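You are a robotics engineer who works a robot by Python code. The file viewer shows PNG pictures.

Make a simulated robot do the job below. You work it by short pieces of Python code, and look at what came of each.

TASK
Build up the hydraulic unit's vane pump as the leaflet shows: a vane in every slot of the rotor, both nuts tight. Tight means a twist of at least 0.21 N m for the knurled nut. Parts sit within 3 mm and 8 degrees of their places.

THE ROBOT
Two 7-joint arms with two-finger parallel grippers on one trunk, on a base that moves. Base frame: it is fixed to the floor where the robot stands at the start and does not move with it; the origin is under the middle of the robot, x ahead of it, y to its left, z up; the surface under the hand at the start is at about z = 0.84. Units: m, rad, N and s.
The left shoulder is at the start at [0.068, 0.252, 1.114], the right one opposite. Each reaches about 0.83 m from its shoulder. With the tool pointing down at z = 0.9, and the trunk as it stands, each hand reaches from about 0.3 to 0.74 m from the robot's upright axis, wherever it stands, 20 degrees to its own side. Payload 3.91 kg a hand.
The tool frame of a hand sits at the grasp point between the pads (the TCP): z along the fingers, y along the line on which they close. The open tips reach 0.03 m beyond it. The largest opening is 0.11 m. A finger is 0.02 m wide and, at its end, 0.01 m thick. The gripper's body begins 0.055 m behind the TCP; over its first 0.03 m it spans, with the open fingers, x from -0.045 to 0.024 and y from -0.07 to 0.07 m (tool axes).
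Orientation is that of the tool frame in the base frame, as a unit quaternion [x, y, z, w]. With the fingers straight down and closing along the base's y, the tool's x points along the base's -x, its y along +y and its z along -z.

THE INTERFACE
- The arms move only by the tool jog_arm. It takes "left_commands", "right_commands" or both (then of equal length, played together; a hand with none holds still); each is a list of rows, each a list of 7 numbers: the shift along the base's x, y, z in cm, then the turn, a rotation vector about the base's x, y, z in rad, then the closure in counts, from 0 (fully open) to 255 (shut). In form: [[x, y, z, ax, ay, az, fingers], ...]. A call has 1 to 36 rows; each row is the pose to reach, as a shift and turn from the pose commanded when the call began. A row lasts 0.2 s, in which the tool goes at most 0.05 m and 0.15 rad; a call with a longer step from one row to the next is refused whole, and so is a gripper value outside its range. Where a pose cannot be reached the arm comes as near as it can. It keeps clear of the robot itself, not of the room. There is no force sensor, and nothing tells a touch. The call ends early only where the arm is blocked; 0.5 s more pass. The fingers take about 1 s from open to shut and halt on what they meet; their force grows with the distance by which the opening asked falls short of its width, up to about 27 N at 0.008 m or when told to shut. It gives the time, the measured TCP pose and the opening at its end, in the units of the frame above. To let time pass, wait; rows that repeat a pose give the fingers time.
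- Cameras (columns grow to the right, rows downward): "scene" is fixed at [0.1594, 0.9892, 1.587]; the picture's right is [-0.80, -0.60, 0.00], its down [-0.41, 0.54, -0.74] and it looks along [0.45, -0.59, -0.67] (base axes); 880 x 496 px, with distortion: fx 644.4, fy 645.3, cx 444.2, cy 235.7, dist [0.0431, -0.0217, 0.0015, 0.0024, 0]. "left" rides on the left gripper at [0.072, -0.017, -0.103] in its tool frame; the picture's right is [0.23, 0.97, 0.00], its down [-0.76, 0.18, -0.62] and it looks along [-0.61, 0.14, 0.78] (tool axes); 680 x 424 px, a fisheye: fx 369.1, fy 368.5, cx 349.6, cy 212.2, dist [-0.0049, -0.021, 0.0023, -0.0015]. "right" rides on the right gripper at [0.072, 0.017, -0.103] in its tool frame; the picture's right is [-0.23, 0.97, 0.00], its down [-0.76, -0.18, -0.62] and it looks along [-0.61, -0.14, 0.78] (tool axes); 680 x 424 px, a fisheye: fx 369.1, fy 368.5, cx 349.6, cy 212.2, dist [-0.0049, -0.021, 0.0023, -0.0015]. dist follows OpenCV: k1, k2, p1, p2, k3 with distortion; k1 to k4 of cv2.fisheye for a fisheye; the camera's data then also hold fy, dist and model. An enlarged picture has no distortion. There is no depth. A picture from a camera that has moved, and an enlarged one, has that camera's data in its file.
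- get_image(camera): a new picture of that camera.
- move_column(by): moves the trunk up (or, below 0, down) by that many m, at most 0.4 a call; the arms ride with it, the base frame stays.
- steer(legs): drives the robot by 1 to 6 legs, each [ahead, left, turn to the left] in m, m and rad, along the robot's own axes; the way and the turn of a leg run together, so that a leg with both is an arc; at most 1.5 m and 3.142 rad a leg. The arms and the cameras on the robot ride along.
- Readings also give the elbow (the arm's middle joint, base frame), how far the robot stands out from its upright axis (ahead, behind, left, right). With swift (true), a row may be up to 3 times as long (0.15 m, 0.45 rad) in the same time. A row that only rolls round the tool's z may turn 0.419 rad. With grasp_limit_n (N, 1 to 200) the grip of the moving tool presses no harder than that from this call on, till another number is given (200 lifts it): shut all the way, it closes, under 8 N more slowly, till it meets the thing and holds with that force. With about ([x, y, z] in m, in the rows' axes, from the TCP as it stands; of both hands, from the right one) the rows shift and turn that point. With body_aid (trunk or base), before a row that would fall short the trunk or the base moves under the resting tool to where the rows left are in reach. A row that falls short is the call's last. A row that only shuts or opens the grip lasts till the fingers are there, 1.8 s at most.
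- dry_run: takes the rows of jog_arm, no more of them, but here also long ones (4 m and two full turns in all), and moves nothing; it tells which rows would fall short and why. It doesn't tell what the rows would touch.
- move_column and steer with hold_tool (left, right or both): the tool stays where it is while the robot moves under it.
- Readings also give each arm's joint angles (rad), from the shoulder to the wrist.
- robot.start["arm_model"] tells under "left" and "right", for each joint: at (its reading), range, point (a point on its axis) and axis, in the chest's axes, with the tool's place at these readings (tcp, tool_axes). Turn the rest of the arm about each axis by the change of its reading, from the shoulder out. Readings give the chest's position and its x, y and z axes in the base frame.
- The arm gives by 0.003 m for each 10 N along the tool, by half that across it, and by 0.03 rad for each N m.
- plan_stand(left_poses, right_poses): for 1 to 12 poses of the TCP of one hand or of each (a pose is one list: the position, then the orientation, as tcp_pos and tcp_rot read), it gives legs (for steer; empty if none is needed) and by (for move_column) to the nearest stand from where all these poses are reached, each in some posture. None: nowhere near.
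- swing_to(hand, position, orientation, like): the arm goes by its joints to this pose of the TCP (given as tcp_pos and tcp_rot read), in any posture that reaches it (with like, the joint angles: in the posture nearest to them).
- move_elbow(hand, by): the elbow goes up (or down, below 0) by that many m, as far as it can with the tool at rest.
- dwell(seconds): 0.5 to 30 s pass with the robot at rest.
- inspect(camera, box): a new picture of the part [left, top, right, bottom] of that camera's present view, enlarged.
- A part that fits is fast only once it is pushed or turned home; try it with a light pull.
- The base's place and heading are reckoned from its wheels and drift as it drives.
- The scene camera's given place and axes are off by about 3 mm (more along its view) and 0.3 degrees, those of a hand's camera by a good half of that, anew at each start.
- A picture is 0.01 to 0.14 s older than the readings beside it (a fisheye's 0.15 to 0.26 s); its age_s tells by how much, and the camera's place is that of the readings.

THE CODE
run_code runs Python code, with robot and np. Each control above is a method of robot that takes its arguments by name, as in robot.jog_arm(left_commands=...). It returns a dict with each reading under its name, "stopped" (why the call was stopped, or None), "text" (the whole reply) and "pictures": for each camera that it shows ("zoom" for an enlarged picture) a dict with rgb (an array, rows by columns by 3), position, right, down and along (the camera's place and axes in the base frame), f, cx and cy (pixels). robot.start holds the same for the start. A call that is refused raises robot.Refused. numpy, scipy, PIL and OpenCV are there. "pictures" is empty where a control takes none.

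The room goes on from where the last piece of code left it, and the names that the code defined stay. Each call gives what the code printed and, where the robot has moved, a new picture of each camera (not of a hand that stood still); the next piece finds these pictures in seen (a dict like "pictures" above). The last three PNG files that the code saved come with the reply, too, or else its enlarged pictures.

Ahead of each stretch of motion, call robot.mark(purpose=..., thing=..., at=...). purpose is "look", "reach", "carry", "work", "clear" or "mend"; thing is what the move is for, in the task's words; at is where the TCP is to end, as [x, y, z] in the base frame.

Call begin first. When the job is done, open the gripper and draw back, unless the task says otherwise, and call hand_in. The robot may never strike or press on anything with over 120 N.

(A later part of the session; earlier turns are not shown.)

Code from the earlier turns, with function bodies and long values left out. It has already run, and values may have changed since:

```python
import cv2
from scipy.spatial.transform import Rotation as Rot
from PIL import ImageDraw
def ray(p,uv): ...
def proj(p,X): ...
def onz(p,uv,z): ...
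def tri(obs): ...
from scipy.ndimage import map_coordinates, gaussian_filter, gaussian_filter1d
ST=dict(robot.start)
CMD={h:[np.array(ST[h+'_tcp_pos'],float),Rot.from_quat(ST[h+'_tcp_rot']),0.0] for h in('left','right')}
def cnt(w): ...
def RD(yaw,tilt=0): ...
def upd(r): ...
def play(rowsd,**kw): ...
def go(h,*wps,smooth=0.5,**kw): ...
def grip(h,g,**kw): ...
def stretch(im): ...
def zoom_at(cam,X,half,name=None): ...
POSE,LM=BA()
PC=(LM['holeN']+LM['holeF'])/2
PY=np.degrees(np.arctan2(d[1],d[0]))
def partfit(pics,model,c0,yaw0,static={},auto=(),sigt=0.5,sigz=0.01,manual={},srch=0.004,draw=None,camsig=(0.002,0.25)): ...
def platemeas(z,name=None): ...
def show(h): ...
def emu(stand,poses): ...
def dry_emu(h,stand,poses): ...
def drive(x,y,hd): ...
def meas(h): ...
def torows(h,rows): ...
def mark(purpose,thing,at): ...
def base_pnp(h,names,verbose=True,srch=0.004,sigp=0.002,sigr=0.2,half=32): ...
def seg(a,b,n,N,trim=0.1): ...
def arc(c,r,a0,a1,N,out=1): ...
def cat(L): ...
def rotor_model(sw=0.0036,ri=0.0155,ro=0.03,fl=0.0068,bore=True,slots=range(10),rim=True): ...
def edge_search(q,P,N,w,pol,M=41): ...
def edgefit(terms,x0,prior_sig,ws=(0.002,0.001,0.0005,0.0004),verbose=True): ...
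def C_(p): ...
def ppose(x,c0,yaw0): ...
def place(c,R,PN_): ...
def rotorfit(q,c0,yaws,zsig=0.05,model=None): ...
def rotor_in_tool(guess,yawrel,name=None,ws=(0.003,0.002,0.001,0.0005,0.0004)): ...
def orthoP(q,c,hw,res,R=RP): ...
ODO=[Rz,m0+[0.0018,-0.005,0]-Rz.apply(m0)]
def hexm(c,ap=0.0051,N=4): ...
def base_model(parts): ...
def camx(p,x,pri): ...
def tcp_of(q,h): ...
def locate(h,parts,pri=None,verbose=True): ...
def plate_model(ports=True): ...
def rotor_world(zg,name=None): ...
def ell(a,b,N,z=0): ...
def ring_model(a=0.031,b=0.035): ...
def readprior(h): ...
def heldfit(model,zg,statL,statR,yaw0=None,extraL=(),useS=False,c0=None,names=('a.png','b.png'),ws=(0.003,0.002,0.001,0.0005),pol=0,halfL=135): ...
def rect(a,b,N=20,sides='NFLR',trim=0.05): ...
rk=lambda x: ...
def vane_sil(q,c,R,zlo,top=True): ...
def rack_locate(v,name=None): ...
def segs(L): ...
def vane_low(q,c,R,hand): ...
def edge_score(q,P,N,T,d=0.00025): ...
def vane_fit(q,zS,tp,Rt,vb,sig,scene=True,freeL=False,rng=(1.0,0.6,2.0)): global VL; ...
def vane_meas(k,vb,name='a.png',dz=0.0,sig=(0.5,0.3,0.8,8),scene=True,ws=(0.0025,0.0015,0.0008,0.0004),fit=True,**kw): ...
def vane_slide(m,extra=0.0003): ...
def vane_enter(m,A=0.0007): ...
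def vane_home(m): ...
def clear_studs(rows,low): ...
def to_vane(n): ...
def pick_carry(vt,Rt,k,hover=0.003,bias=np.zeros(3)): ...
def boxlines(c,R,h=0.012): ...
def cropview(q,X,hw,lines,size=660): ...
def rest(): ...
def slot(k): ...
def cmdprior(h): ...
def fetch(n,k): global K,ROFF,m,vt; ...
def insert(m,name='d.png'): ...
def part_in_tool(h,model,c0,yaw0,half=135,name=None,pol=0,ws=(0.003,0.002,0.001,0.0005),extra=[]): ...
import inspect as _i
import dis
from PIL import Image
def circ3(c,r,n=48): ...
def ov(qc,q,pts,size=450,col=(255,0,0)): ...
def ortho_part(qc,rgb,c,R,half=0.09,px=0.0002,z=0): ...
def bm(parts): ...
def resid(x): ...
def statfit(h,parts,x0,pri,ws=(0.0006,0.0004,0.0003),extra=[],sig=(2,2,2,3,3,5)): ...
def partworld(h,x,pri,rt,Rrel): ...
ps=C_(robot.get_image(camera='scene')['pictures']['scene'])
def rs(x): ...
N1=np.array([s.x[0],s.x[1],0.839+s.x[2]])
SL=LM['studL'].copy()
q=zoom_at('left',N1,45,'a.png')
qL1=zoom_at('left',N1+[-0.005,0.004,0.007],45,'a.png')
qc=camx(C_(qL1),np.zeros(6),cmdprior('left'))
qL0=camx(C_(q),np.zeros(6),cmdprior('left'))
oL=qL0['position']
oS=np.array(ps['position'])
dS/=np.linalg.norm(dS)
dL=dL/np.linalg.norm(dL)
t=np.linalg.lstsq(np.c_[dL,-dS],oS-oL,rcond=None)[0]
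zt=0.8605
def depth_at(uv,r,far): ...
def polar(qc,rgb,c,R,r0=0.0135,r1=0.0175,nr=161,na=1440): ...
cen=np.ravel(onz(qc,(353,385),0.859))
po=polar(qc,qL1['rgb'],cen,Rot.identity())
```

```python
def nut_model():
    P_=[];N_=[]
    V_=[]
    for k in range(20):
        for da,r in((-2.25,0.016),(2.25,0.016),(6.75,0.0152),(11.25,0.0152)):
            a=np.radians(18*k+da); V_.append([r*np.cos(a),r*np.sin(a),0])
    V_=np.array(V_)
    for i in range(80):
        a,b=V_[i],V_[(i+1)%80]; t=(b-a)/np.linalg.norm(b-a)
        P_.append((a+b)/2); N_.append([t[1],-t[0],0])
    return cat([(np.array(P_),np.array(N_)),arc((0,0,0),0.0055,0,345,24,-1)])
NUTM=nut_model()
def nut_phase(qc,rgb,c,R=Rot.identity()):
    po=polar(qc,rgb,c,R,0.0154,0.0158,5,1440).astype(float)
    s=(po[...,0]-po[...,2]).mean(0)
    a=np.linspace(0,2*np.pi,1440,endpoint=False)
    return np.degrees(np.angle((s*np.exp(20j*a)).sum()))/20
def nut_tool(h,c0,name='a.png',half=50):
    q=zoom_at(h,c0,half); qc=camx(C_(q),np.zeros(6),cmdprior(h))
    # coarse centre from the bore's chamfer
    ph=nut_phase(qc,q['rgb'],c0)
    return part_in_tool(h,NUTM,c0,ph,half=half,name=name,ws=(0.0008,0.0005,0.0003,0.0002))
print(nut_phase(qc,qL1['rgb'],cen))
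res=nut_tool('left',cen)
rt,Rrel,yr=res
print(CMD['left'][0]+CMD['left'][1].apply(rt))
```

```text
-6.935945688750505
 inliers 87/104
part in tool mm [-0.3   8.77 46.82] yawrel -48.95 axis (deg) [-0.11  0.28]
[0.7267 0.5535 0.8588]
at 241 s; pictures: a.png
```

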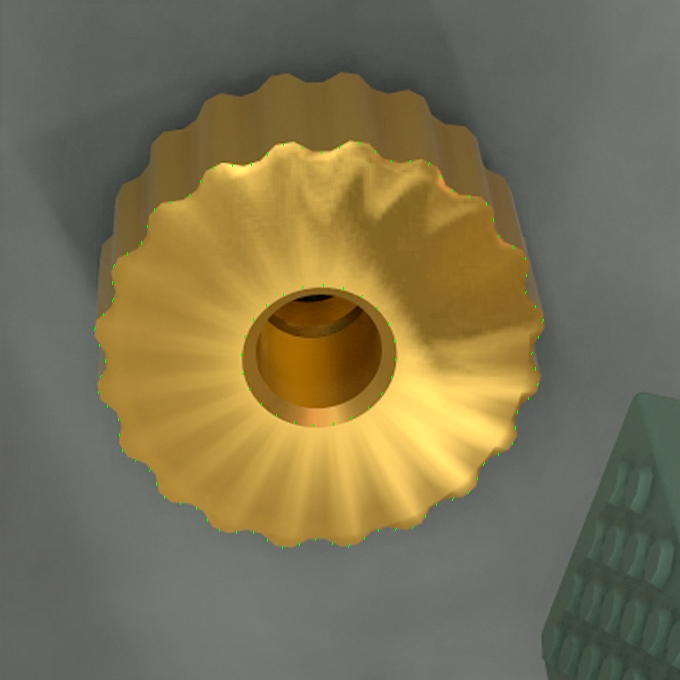

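```python
p=CMD['left'][0].copy()
d=CMD['left'][1].apply([rt[0],rt[1],0])
tg=p+d+[0,0,-(rt[2]-0.0185)]
mark('reach','knurled nut',tg)
go('left',dict(p=p+d+[0,0,-0.009],t=0.4),dict(p=tg,g=cnt(0.046),v=0.06),smooth=0.3)
grip('left',255.)
rest()
N1=tg-[0,0,0.0185]
res=nut_tool('left',N1,half=60)
rt,Rrel,yr=res
```

```text
left t 242.6 pos [0.7259 0.554  0.8779] ypr 41.92 [0.03 0.25] w 0.0467 | meas-cmd mm [-0.8   0.45  0.62] deg [ 0.25 -0.03 -0.08] q [2.147, 0.737, -1.859, 1.211, 1.707, -1.372, 1.361] stopped None
left t 243.4 pos [0.7261 0.5539 0.8779] ypr 41.92 [-0.04  0.11] w 0.0306 | meas-cmd mm [-0.6   0.35  0.62] deg [ 0.11  0.04 -0.08] q [2.147, 0.737, -1.859, 1.211, 1.707, -1.372, 1.361] stopped None
 inliers 58/104
part in tool mm [-0.52  0.07 19.78] yawrel -40.65 axis (deg) [0.43 0.37]
at 244 s; pictures: scene, left, a.png
```

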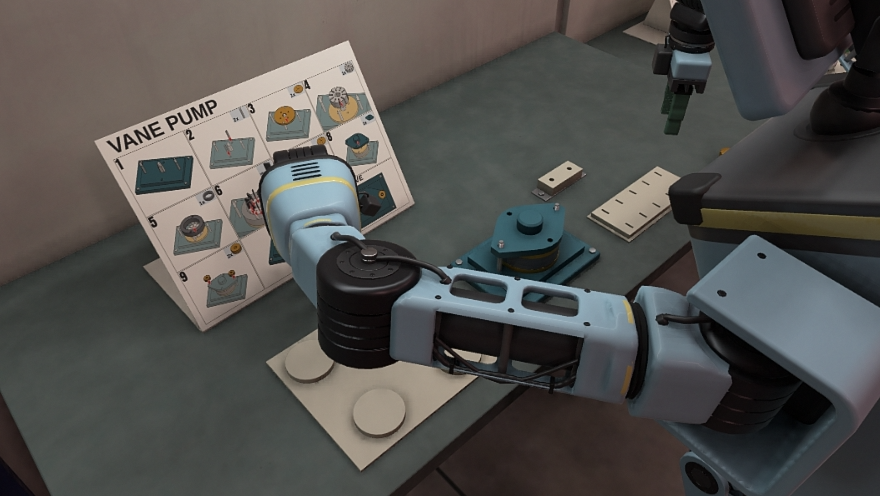

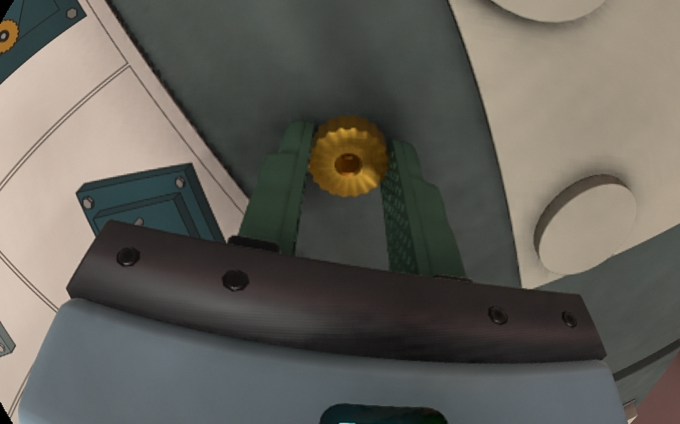

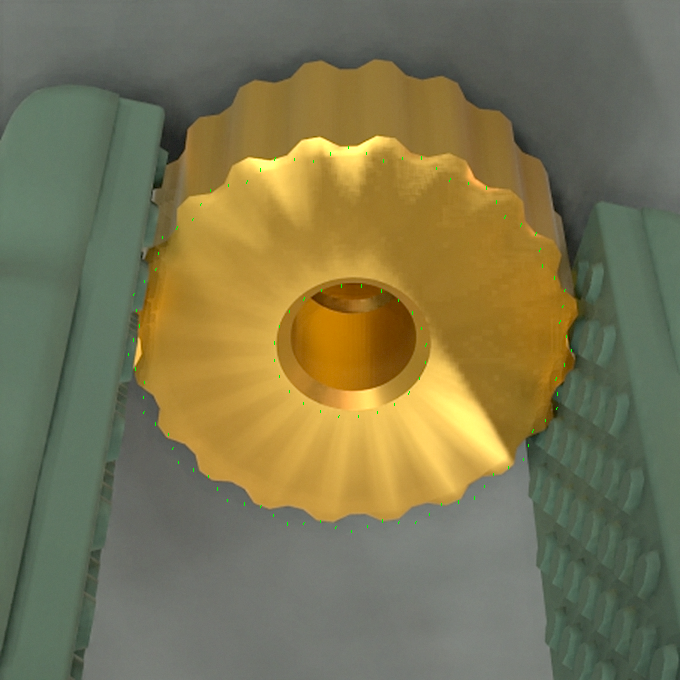

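```python
import io,contextlib
BORE=arc((0,0,0),0.0055,0,352,45,-1)
def nut_tool(h,c0,name='a.png',half=60,pri=None,verbose=True):
    pri=pri or cmdprior(h)
    q=zoom_at(h,c0,half); qc=camx(C_(q),np.zeros(6),pri)
    g=np.asarray(q['rgb']).astype(float)
    gold=(g[...,0]-g[...,2])/(g.sum(2)+30)
    # coarse: match the knurl band on the far half plus the bore circle
    from scipy.ndimage import sobel
    gs=gaussian_filter(np.log(g.mean(2)+8),1.2); go_=gaussian_filter(gold,1.2)
    mag=np.hypot(sobel(gs,0),sobel(gs,1))+3*np.hypot(sobel(go_,0),sobel(go_,1))
    mag=gaussian_filter(np.minimum(mag,np.percentile(mag,98)),1.5)
    bestv=(-1,)
    Pm=NUTM[0]
    offs=np.array([[dx,dy,0] for dx in np.arange(-0.003,0.0031,0.0002) for dy in np.arange(-0.003,0.0031,0.0002)])
    for ph in np.arange(0,18,1.5):
        Pw=c0+RD0(ph).apply(Pm)
        allp=(Pw[None]+offs[:,None]).reshape(-1,3)
        uv=proj(qc,allp)
        v=map_coordinates(mag,[uv[:,1],uv[:,0]],order=1).reshape(len(offs),-1).mean(1)
        i=v.argmax()
        if v[i]>bestv[0]: bestv=(v[i],ph,offs[i])
    c1=c0+bestv[2]
    return part_in_tool(h,NUTM,c1,bestv[1],half=half,name=name,ws=(0.0005,0.0004,0.0003,0.0002))
RD0=lambda a:Rot.from_euler('z',a,degrees=True)
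res=nut_tool('left',N1)
rt,Rrel,yr=res
```

```text
inliers 81/104
part in tool mm [ 0.92 -0.02 18.68] yawrel -30.78 axis (deg) [-0.07  0.36]
at 244 s; pictures: a.png
```

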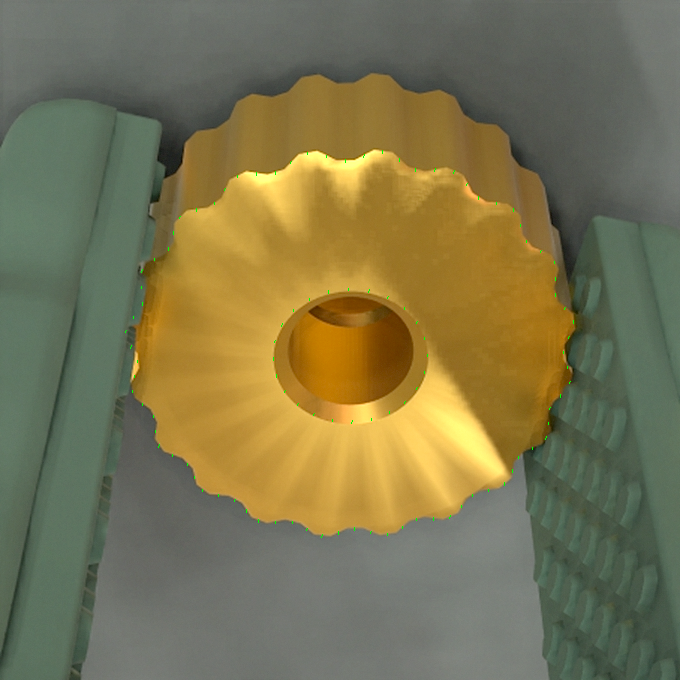

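```python
p=CMD['left'][0].copy()
Rt_=RD(83)
off=Rt_.apply([rt[0],rt[1],0])
tg=np.array([SL[0]-off[0]+0.0012,SL[1]-off[1]-0.0003,0.931+0.004+0.020+rt[2]])
mark('carry','knurled nut',tg)
wps=[dict(p=p+[0,0,0.025],v=0.10),dict(p=np.array([p[0]-0.05,p[1]-0.04,0.97]),R=RD(52),v=0.2),dict(p=np.array([tg[0]+0.015,tg[1]+0.012,0.992]),R=Rt_,v=0.22),dict(p=np.array([tg[0],tg[1],0.985]),v=0.08),dict(p=tg,v=0.04)]
go('left',*wps)
rest()
res=nut_tool('left',tg+off-[0,0,rt[2]],name='c.png')
rt,Rrel,yr=res
print(ST["left joints allow a turn about the tool's z of"])
```

```text
left t 247.1 pos [0.519  0.3767 0.9745] ypr 82.91 [-0.25 -0.07] w 0.0306 | meas-cmd mm [ 1.15 -1.73  0.82] deg [-0.07  0.25 -0.09] q [2.433, 0.639, -1.827, 2.007, 1.82, -1.417, 2.934] stopped None
 inliers 81/104
part in tool mm [ 0.91 -0.02 18.81] yawrel -66.79 axis (deg) [-0.09  0.29]
[5.934, 0.0]
at 248 s; pictures: scene, left, c.png
```

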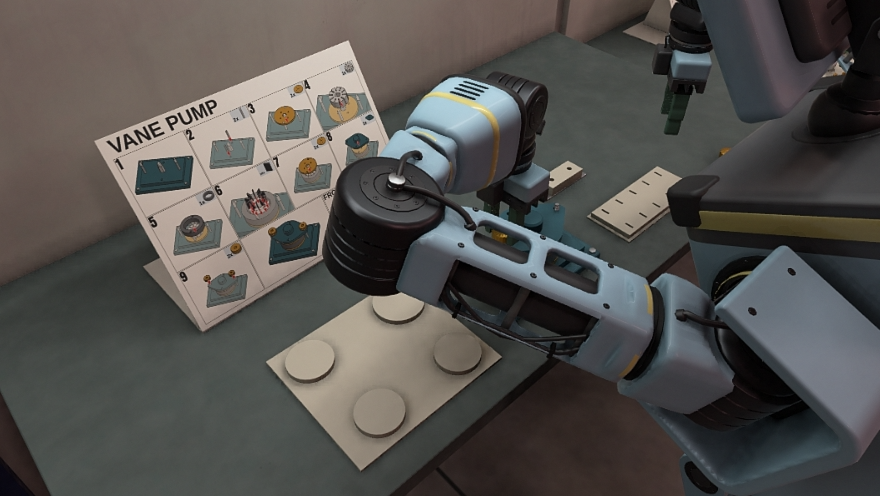

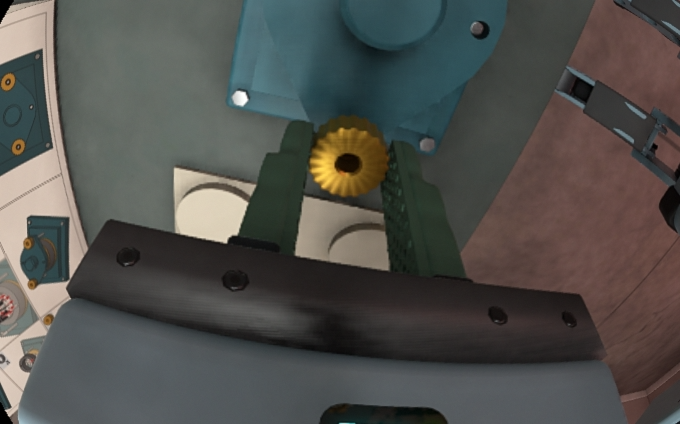

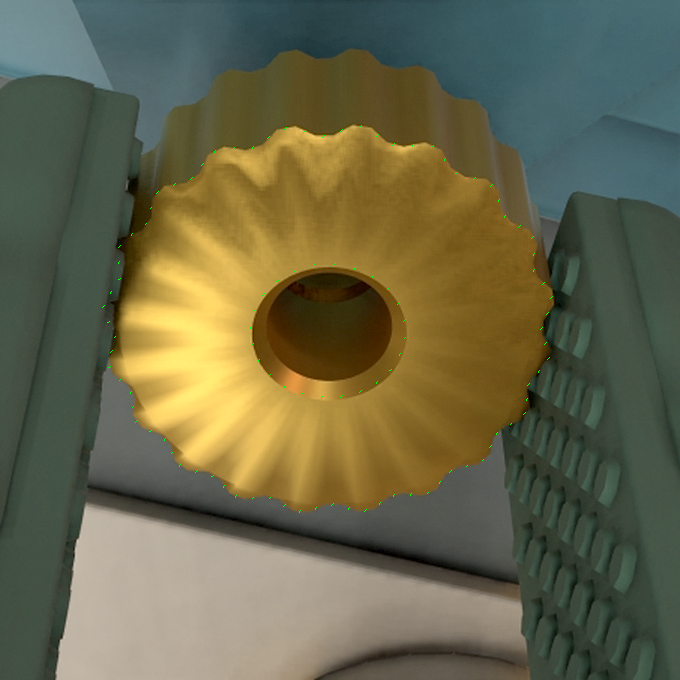

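```python
pri=cmdprior('left')
CW=PC+[0.0004,-0.0004,0.052]; CR=RD0(PY-0.2)
def cw(m): return (CW+CR.apply(m[0]),CR.apply(m[1]))
holeN=cw(arc((-0.042,0,0),0.00435,0,345,24,-1))
bossT=cw(arc((0,0,0.0),0.020,30,150,16,1))
xs=statfit('left',['boltNL','boltFL','edgeF'],np.array([-1,0,0,0,0,0.]),pri,ws=(0.002,0.001,0.0006,0.0004),extra=[(*holeN,30)])
c,R=partworld('left',xs,pri,rt,Rrel)
print(np.round(xs,1),np.round((c-SL)*1000,2))
ims=[]
for X,half,pts in [(LM['boltNL'],25,bm(['boltNL'])),(LM['boltFL'],25,bm(['boltFL','edgeF','edgeL'])),(holeN[0].mean(0),25,holeN[0]),(CW,60,np.r_[circ3(CW,0.02),circ3(CW+[0,0,0.018],0.02),circ3(CW+[0,0,0.02],0.018)])]:
    try: q=zoom_at('left',X,half)
    except Exception as e:
        q=zoom_at('left',X+[0,0.015,0],half)
    q2=dict(q); q2['rgb']=stretch(q['rgb'])
    ims.append(ov(camx(C_(q),xs,pri),q2,pts))
Image.fromarray(np.vstack([np.hstack(ims[:2]),np.hstack(ims[2:])])).save('a.png')
qS=zoom_at('scene',SL+[0,0,0.01],25,'b.png')
```

```text
inliers 14/24 11/24 8/24 22/24
[-1.7 -0.2 -0.9  1.8  3.4 -4.7] [-0.61 -0.24 23.2 ]
at 248 s; pictures: a.png, b.png
```

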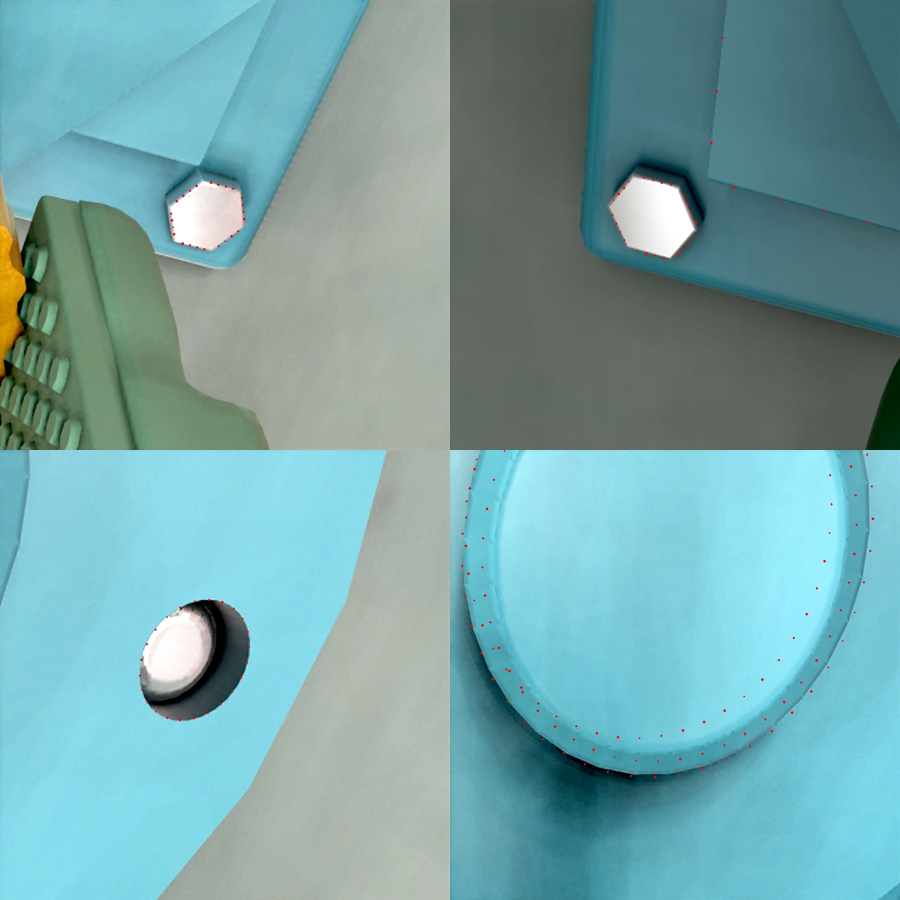

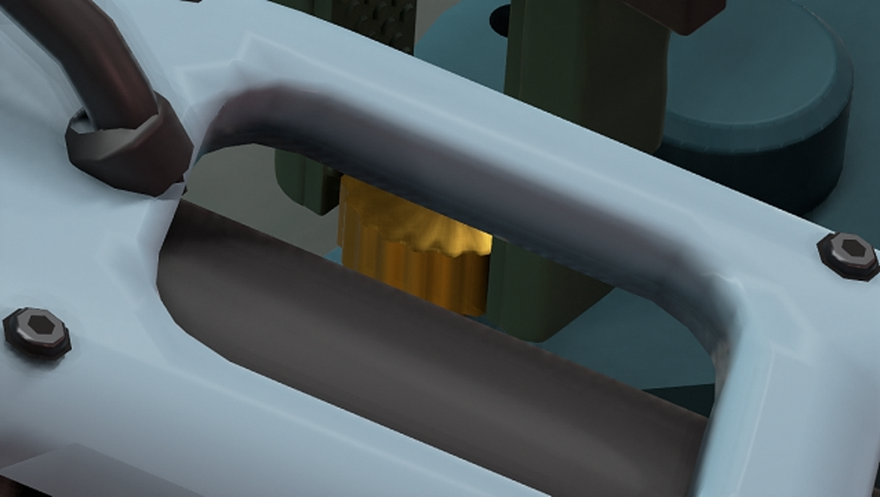

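```python
def nut_world(h,parts,x0,extra=[],ws=(0.002,0.001,0.0006,0.0004),S=SL):
    pri=cmdprior(h)
    xs=statfit(h,parts,x0,pri,ws=ws,extra=extra,sig=(2,2,3,3,3,5))
    rt,Rrel,yr=nut_tool(h,CMD[h][0]+CMD[h][1].apply(RT[h]),name='c.png')
    RT[h]=rt
    c,R=partworld(h,xs,pri,rt,Rrel)
    print('cam',np.round(xs,1),'nut top - stud top',np.round((c-S)*1000,2),'above cover',round((c[2]-CW[2])*1000-20,2))
    return xs,c,yr
RT={'left':rt}
p=CMD['left'][0].copy()
tg=p+[0.0006,0.00025,-0.0082]
mark('carry','knurled nut',tg)
go('left',dict(p=p+[0.0006,0.00025,-0.002],t=0.2),dict(p=tg,t=0.8))
rest()
xs,c,yr=nut_world('left',['boltNL','boltFL','edgeF'],xs,extra=[(*holeN,30)])
```

```text
left t 249.4 pos [0.5193 0.3778 0.9665] ypr 82.91 [-0.25 -0.07] w 0.0298 | meas-cmd mm [ 0.86 -0.89  1.02] deg [-0.07  0.25 -0.09] q [2.433, 0.637, -1.855, 2.009, 1.81, -1.393, 2.93] stopped None
 inliers 12/24 11/24 9/24 23/24
 inliers 78/104
part in tool mm [ 1.96 -0.03 18.76] yawrel -77.68 axis (deg) [-0.56  0.2 ]
cam [-1.1  0.3 -0.5  2.2  3.8 -4.8] nut top - stud top [ 0.44 -0.46 15.53] above cover 4.94
at 250 s; pictures: scene, left, c.png
```

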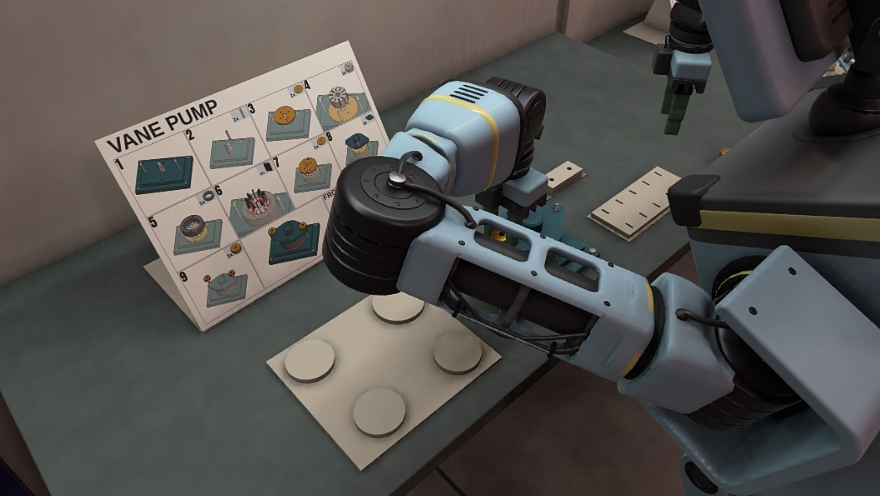

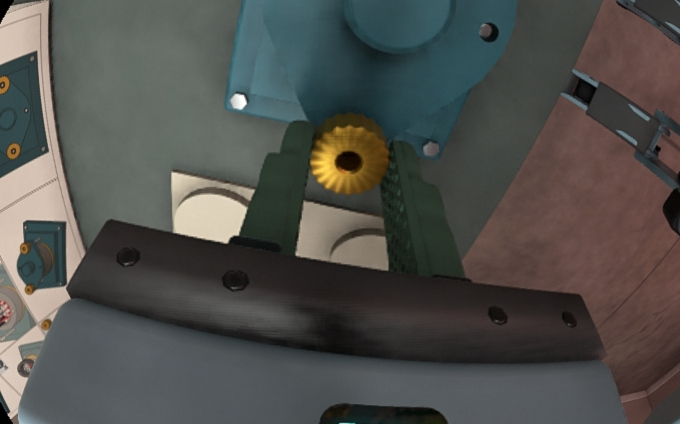

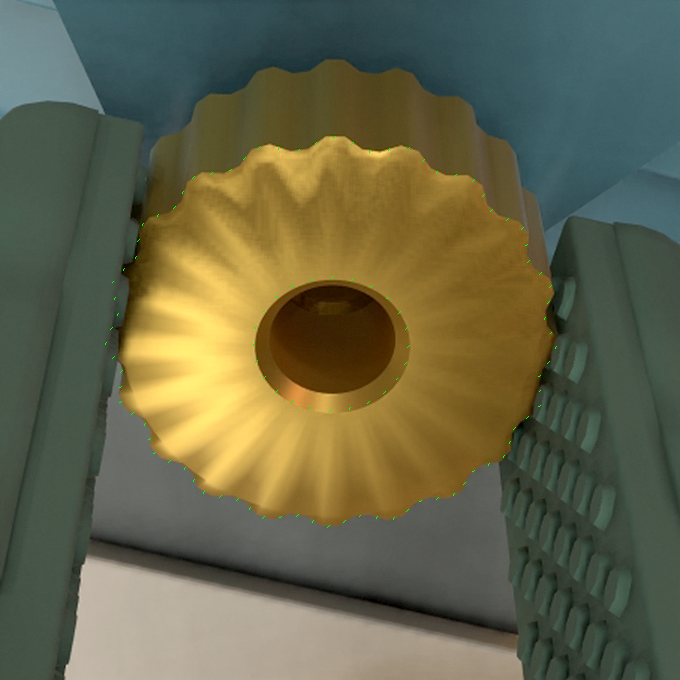

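```python
p=CMD['left'][0].copy()
tg=p+[-0.0002,0.0003,-0.0035]
mark('work','knurled nut',tg)
go('left',dict(p=tg,t=0.6))
rest()
xs,c,yr=nut_world('left',['boltNL','boltFL','edgeF'],xs,extra=[(*holeN,30)])
qS=zoom_at('scene',SL+[0,0,0.01],25,'b.png')
```

```text
left t 251.2 pos [0.5192 0.3783 0.965 ] ypr 82.91 [-0.32  0.02] w 0.0298 | meas-cmd mm [ 0.96 -0.69  3.02] deg [ 0.02  0.32 -0.09] q [2.429, 0.637, -1.857, 2.009, 1.808, -1.393, 2.932] stopped None
 inliers 14/24 11/24 8/24 24/24
 inliers 75/104
part in tool mm [ 2.06 -0.02 18.75] yawrel -77.81 axis (deg) [-0.15  0.32]
cam [-1.1  0.1  1.8  3.1  4.6 -4.4] nut top - stud top [ 0.16 -0.36 14.44] above cover 3.85
at 252 s; pictures: scene, c.png, b.png
```

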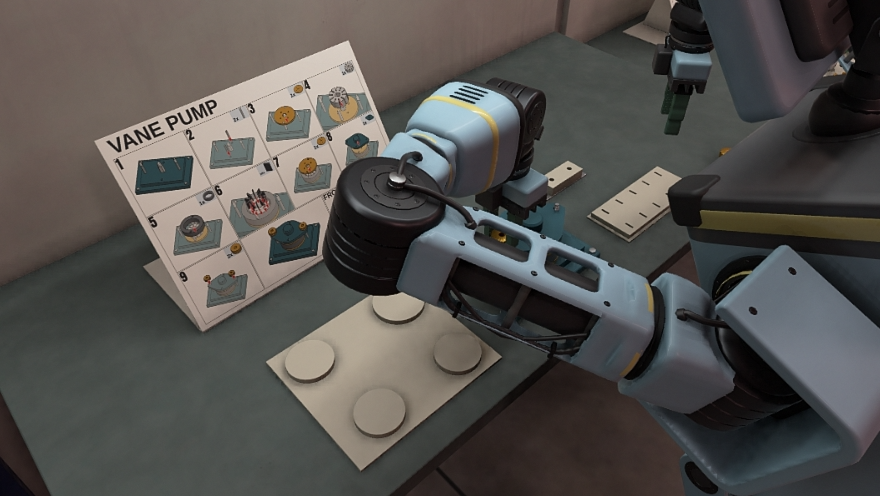

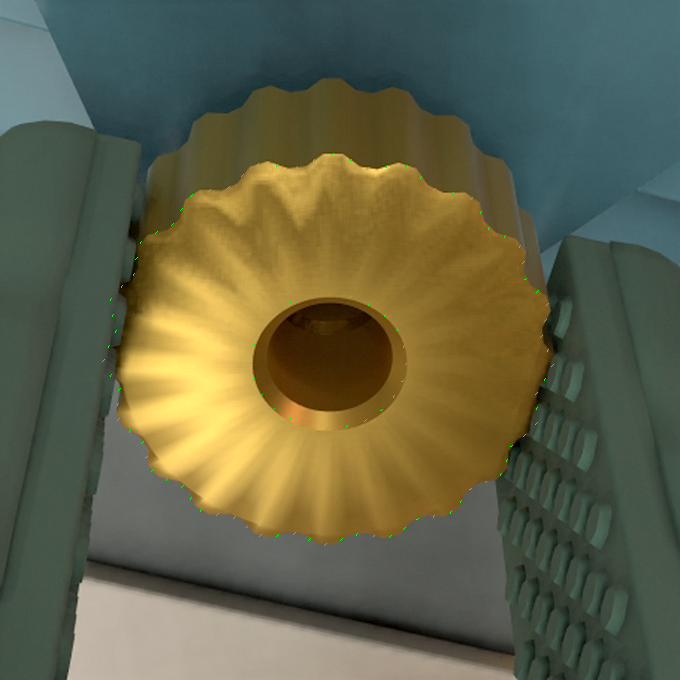

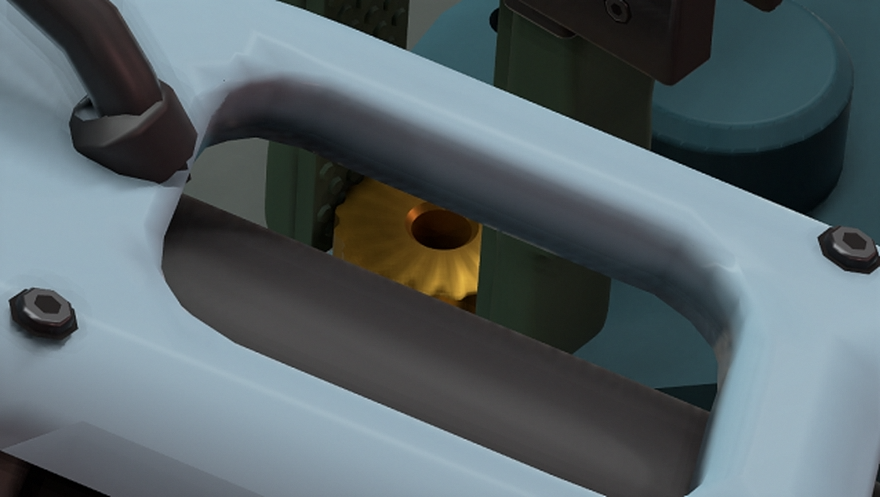

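```python
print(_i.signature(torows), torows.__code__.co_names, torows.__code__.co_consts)
print(ODO)
def screw_rows(h,dyaw,dz,step,off=None,g=None,ease=True):
    p0,R0,g0=CMD[h]
    g=g0 if g is None else g
    off=np.zeros(3) if off is None else np.array([off[0],off[1],0.])
    A=p0+R0.apply(off)
    tot=np.radians(abs(dyaw))
    n=int(np.ceil(tot/step))
    w=np.ones(n)
    if ease and n>=4:
        w=np.r_[0.5,np.ones(n-1),0.5]
    s=np.cumsum(w)/w.sum()
    rows=[]
    for k in s:
        R=RD0(dyaw*k)*R0
        rows.append([A-R.apply(off)+[0,0,dz*k],R,g])
    return rows
rows=screw_rows('left',-300,-0.001,0.149,RT['left'],ease=False)
tr=np.array(torows('left',rows)); print(len(tr)); print(np.round(tr[::5],3))
print(robot.dry_run(left_commands=tr.tolist())['text'])
```

```text
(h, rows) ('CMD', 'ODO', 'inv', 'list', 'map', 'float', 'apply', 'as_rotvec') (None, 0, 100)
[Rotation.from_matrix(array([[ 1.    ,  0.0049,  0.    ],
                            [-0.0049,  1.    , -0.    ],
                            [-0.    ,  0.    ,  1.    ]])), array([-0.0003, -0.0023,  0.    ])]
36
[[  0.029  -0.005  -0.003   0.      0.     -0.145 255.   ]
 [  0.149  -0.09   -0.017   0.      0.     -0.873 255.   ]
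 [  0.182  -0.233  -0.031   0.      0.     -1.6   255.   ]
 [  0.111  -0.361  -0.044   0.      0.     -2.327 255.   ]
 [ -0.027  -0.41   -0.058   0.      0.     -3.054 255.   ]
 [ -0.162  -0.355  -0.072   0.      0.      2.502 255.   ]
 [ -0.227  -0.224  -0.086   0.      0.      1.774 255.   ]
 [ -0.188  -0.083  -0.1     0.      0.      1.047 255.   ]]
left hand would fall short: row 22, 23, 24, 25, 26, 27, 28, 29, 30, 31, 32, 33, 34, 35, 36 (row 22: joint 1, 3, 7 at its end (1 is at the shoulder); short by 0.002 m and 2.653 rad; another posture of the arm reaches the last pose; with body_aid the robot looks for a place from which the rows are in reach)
at 252 s; pictures: scene
```

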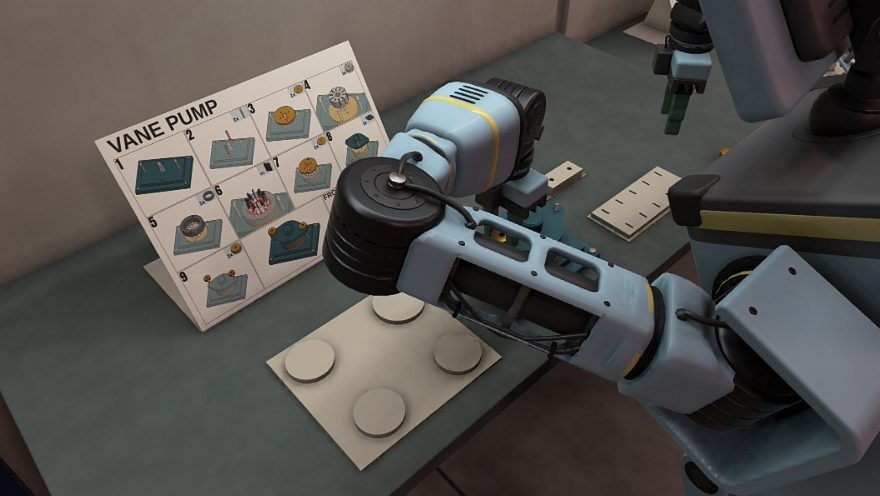

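```python
def stroke_rows(h,dyaw,dz,step,off=None,g=None,shift=(0,0),ease=False):
    p0,R0,g0=CMD[h]
    g=g0 if g is None else g
    off=np.zeros(3) if off is None else np.array([off[0],off[1],0.])
    A=p0+R0.apply(off)
    tot=np.radians(abs(dyaw)); n=int(np.ceil(tot/step)); w=np.ones(n)
    if ease and n>=3: w=np.r_[0.5,np.ones(n-1),0.5]
    s=np.cumsum(w)/w.sum()
    rows=[]
    for k in s:
        R=RD0(dyaw*k)*R0
        rows.append([A-R.apply(off)+np.array([shift[0],shift[1],dz])*k,R,g])
    tr=np.array(torows(h,rows)); tr[:,3:5]=0; tr[:,5]=np.radians(dyaw)*s
    return rows,tr
def send(h,rows,tr,**kw):
    r=robot.jog_arm(**{h+'_commands':np.asarray(tr).tolist()},**kw)
    upd(r)
    if r['stopped']: print('STOPPED',r['stopped'],r['text'])
    else: CMD[h]=[np.array(rows[-1][0]),rows[-1][1],float(rows[-1][2])]
    show(h)
    return r
rows,tr=stroke_rows('left',-307,-0.001,0.149,RT['left'])
print(len(tr),robot.dry_run(left_commands=tr.tolist())['text'])
rows,tr=stroke_rows('left',-330,-0.001,0.3,RT['left'])
print(len(tr),robot.dry_run(left_commands=tr.tolist())['text'])
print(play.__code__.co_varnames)
dis.dis(play)
```

```text
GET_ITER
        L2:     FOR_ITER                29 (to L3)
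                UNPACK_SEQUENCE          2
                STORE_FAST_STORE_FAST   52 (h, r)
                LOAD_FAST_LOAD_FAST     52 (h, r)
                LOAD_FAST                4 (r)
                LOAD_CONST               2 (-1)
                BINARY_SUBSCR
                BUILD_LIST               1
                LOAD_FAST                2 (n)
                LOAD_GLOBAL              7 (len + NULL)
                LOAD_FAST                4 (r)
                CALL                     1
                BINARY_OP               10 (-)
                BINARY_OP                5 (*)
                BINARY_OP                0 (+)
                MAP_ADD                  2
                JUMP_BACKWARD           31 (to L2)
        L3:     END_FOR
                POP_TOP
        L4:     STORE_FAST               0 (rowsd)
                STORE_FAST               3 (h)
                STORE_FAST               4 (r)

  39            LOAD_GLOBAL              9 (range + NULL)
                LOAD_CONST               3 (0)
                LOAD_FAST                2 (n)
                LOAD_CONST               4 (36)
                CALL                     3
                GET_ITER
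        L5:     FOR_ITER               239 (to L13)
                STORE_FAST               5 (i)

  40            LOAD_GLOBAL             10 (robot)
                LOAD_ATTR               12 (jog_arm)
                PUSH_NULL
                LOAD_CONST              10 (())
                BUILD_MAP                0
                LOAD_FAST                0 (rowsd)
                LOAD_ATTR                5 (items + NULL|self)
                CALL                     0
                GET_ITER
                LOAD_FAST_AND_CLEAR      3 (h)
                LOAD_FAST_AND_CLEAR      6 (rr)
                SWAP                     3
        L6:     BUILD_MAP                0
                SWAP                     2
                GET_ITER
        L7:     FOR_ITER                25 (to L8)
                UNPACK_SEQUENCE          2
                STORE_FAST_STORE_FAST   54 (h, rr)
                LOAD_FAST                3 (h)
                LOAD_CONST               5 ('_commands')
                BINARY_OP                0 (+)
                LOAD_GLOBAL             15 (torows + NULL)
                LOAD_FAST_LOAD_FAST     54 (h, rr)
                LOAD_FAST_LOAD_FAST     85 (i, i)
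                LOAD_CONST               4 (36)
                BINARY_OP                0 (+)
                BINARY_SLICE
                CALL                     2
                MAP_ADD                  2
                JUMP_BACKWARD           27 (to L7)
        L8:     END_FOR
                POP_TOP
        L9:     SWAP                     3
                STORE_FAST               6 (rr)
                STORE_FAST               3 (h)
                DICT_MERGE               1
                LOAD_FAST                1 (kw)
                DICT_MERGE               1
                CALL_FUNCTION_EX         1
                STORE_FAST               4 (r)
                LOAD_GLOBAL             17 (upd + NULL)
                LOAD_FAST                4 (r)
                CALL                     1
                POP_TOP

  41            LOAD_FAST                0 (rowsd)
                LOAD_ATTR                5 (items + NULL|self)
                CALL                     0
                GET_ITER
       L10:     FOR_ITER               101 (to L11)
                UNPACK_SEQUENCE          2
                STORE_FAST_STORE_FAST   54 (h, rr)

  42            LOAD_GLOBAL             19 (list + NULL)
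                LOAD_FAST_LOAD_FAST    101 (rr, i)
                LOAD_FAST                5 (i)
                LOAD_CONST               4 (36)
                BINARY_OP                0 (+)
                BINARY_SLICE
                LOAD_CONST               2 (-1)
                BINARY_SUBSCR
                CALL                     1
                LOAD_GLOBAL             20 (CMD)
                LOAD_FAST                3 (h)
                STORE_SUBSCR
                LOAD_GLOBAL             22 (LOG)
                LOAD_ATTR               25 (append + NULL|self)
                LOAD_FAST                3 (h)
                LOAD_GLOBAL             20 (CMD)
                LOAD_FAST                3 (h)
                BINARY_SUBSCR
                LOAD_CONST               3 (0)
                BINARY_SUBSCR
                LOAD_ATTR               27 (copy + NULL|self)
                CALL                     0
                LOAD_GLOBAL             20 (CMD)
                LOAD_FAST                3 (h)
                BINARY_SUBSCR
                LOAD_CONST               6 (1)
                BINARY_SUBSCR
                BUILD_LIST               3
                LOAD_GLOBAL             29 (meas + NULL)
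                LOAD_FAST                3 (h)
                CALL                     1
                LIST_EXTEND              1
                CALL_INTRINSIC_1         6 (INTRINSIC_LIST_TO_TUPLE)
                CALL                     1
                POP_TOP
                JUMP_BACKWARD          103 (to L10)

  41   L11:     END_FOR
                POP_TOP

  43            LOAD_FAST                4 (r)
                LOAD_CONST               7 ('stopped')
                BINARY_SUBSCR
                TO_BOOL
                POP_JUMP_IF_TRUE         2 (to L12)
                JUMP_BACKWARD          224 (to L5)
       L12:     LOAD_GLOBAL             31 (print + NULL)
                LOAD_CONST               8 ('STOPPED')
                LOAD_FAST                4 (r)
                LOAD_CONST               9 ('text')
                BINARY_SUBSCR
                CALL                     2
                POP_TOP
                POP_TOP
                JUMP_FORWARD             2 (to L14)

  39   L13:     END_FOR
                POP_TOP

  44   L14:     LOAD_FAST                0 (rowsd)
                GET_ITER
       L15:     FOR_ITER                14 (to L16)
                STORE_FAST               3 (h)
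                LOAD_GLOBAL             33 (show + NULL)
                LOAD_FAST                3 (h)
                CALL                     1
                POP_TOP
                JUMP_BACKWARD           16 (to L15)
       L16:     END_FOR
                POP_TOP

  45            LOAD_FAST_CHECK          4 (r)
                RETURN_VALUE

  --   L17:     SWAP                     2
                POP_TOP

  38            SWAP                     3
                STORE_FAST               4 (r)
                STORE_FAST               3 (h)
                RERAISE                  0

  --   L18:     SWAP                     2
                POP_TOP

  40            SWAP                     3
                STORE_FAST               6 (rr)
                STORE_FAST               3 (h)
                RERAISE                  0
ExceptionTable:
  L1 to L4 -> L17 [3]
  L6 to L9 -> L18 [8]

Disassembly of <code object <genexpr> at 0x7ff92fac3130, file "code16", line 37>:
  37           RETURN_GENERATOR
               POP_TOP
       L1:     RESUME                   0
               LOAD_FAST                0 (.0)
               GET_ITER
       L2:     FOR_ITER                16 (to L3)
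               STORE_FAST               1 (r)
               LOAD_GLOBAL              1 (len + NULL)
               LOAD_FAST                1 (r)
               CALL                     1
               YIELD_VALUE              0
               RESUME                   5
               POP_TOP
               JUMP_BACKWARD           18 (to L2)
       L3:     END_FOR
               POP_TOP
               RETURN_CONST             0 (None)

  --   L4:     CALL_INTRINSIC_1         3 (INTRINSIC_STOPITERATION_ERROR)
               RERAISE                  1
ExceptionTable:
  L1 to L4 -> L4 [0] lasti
at 252 s; pictures: scene
```

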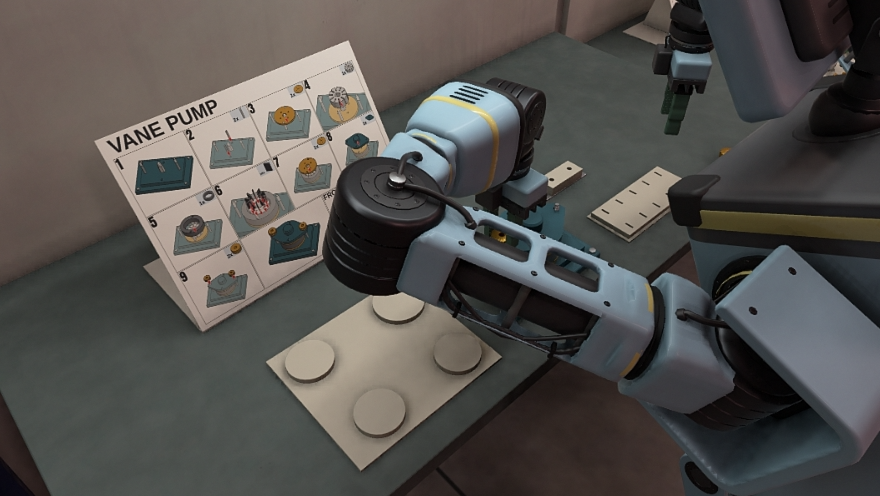

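```python
for dy in (-307,-330,-338):
    rows,tr=stroke_rows('left',dy,-0.001,0.3,RT['left'])
    print(dy,len(tr),robot.dry_run(left_commands=tr.tolist())['text'])
```

```text
-307 18 every row is in reach
-330 20 every row is in reach
-338 20 every row is in reach
at 252 s; pictures: scene
```

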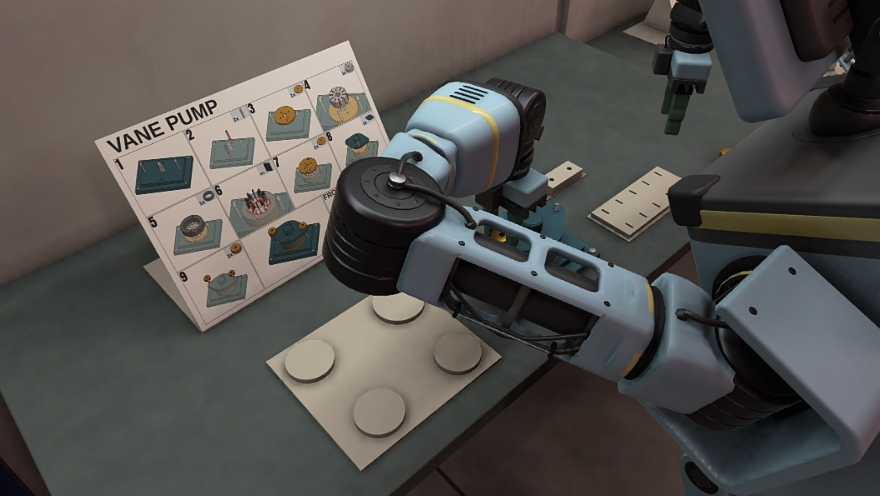

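```python
mark('work','knurled nut',CMD['left'][0]+[0,0,-0.001])
def stroke(h,dyaw,dz,off=None,step=0.3,g=None,shift=(0,0)):
    try:
        rows,tr=stroke_rows(h,dyaw,dz,step,off,g,shift,ease=True)
        return send(h,rows,tr)
    except robot.Refused as e:
        print('refused:',str(e)[:200])
        n=1 if abs(np.radians(dyaw))/0.149<=36 else 2
        for i in range(n):
            rows,tr=stroke_rows(h,dyaw/n,dz/n,0.149,off,g,np.array(shift)/n)
            r=send(h,rows,tr)
            if r['stopped']: break
        return r
r=stroke('left',-324,-0.001,RT['left'])
rest()
holeF=cw(arc((0.042,0,0),0.00435,0,345,24,-1))
q=zoom_at('left',SL,170,'a.png')
```

```text
left t 256.1 pos [0.5186 0.3781 0.9629] ypr 119.31 [ 0.2  -0.12] w 0.0298 | meas-cmd mm [ 1.6  -0.63  1.92] deg [-0.12 -0.2   0.31] q [2.182, 0.665, -1.573, 2.018, 1.674, -1.59, -2.672] stopped None
at 257 s; pictures: scene, left, a.png
```

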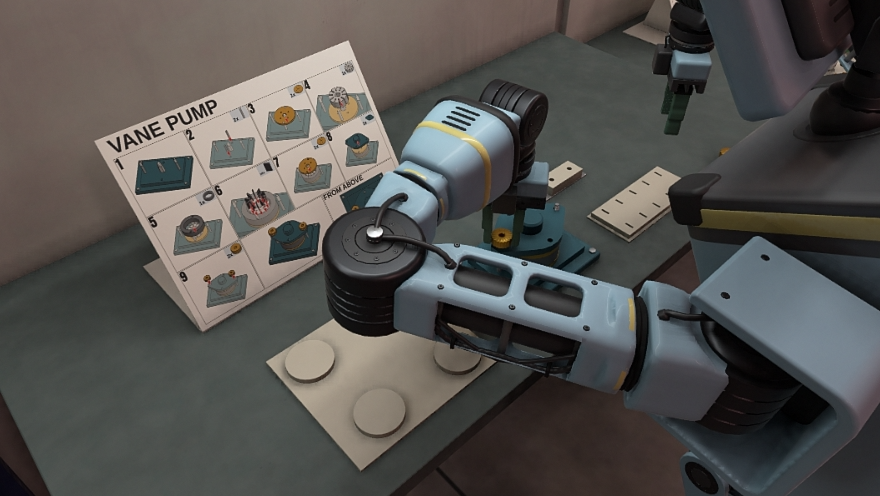

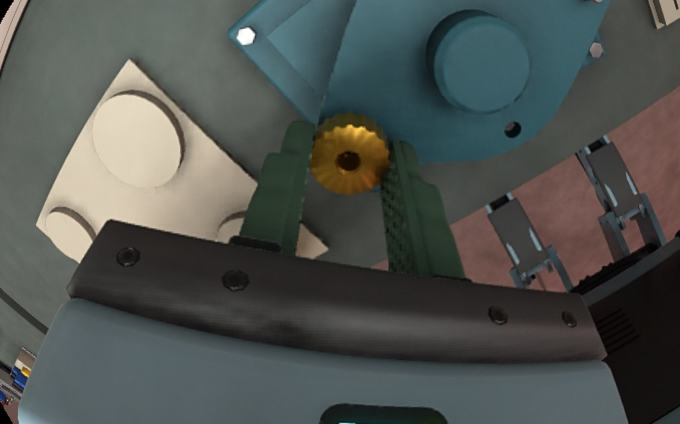

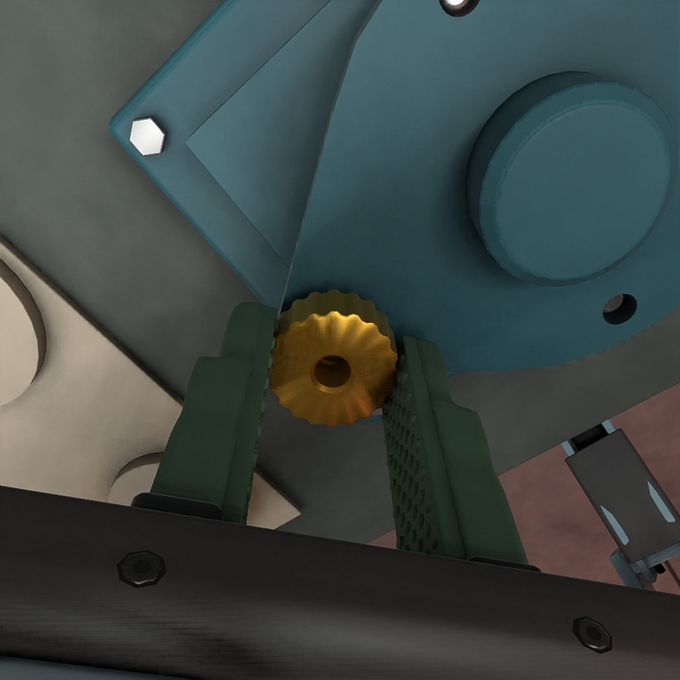

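```python
xs2,c,yr=nut_world('left',['boltFL','boltNR','edgeF','edgeL'],np.array([-1,0,1,0,0,0.]),extra=[(*holeN,30)])
qS=zoom_at('scene',SL+[0,0,0.0],28,'b.png')
```

```text
inliers 8/24 10/24 12/24 19/20 24/24
 inliers 79/104
part in tool mm [ 2.11 -0.08 18.6 ] yawrel -114.05 axis (deg) [-0.03  0.06]
cam [-1.4  0.4  2.1  2.3 -3.   3.5] nut top - stud top [ 0.32 -0.39 13.61] above cover 3.02
at 257 s; pictures: c.png, b.png
```

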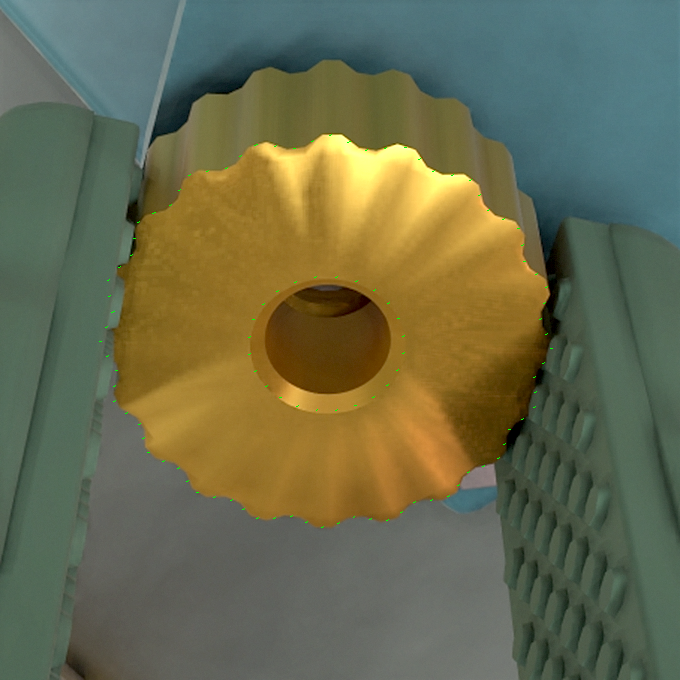

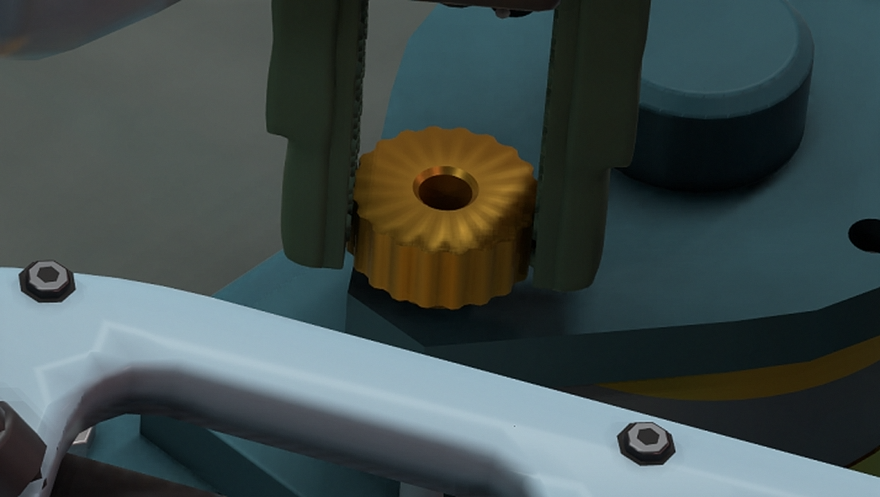

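```python
def nut_scene(S,z0,name=None,half=28):
    q=zoom_at('scene',np.array([S[0],S[1],z0]),half); qc=C_(q)
    g=np.asarray(q['rgb']).astype(float)
    from scipy.ndimage import sobel
    gs=gaussian_filter(np.log(g.mean(2)+8),1.0); gold=gaussian_filter((g[...,0]-g[...,2])/(g.sum(2)+30),1.0)
    mag=np.hypot(sobel(gs,0),sobel(gs,1))+3*np.hypot(sobel(gold,0),sobel(gold,1))
    mag=gaussian_filter(np.minimum(mag,np.percentile(mag,99)),0.8)
    e=np.array(qc['right']); bestv=(-1,)
    offs=np.array([e*a+[0,0,dz] for a in np.arange(-0.002,0.0021,0.0001) for dz in np.arange(-0.004,0.004,0.0001)])
    c0=np.array([S[0],S[1],z0])
    for ph in np.arange(0,18,1.):
        Pw=c0+RD0(ph).apply(NUTM[0])
        uv=proj(qc,(Pw[None]+offs[:,None]).reshape(-1,3))
        v=map_coordinates(mag,[uv[:,1],uv[:,0]],order=1).reshape(len(offs),-1).mean(1); i=v.argmax()
        if v[i]>bestv[0]: bestv=(v[i],ph,offs[i])
    c=c0+bestv[2]
    if name: Image.fromarray(ov2(qc,q,c+RD0(bestv[1]).apply(NUTM[0]))).save(name)
    print('scene: nut underside above cover %.2f phase %.0f side %.2f score %.2f'%((c[2]-CW[2])*1000-20,bestv[1],bestv[2]@e*1000,bestv[0]))
    return c,bestv[1]
def ov2(qc,q,pts):
    im=Image.fromarray(q['rgb']).convert('RGB'); d=ImageDraw.Draw(im)
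    for u_ in np.atleast_2d(proj(qc,np.asarray(pts))): d.ellipse([u_[0]-1,u_[1]-1,u_[0]+1,u_[1]+1],fill=(255,0,0))
    return np.array(im)
nut_scene(SL,0.9445,'a.png')
def rewind(h,dyaw,dz=0.0,shift=(0,0),wopen=0.040,close=True,step=0.38):
    p0,R0,g0=CMD[h]; go_=cnt(wopen)
    rows=[];ang=[]
    if abs(dz)>0.0008: rows.append([p0+[0,0,dz],R0,g0]); ang.append(0); pz=p0+[0,0,dz]; dz2=0
    else: pz=p0; dz2=dz
    rows.append([pz,R0,go_]); ang.append(0)
    n=int(np.ceil(np.radians(abs(dyaw))/step)); w=np.r_[0.5,np.ones(n-1),0.5]; s=np.cumsum(w)/w.sum()
    for k in s:
        kk=min(1,k*2)
        rows.append([pz+np.array([shift[0],shift[1],dz2])*kk,RD0(dyaw*k)*R0,go_]); ang.append(np.radians(dyaw)*k)
    if close:
        rows.append([rows[-1][0],rows[-1][1],255.]); ang.append(ang[-1])
    tr=np.array(torows(h,rows)); tr[:,3:5]=0; tr[:,5]=ang
    return rows,tr
sh=CMD['left'][1].apply([RT['left'][0],RT['left'][1],0])
rows,tr=rewind('left',324,0.0024,sh[:2])
print(len(tr),robot.dry_run(left_commands=tr.tolist())['text'])
```

```text
scene: nut underside above cover 5.54 phase 5 side 0.10 score 1.60
19 every row is in reach
at 257 s; pictures: scene, a.png
```

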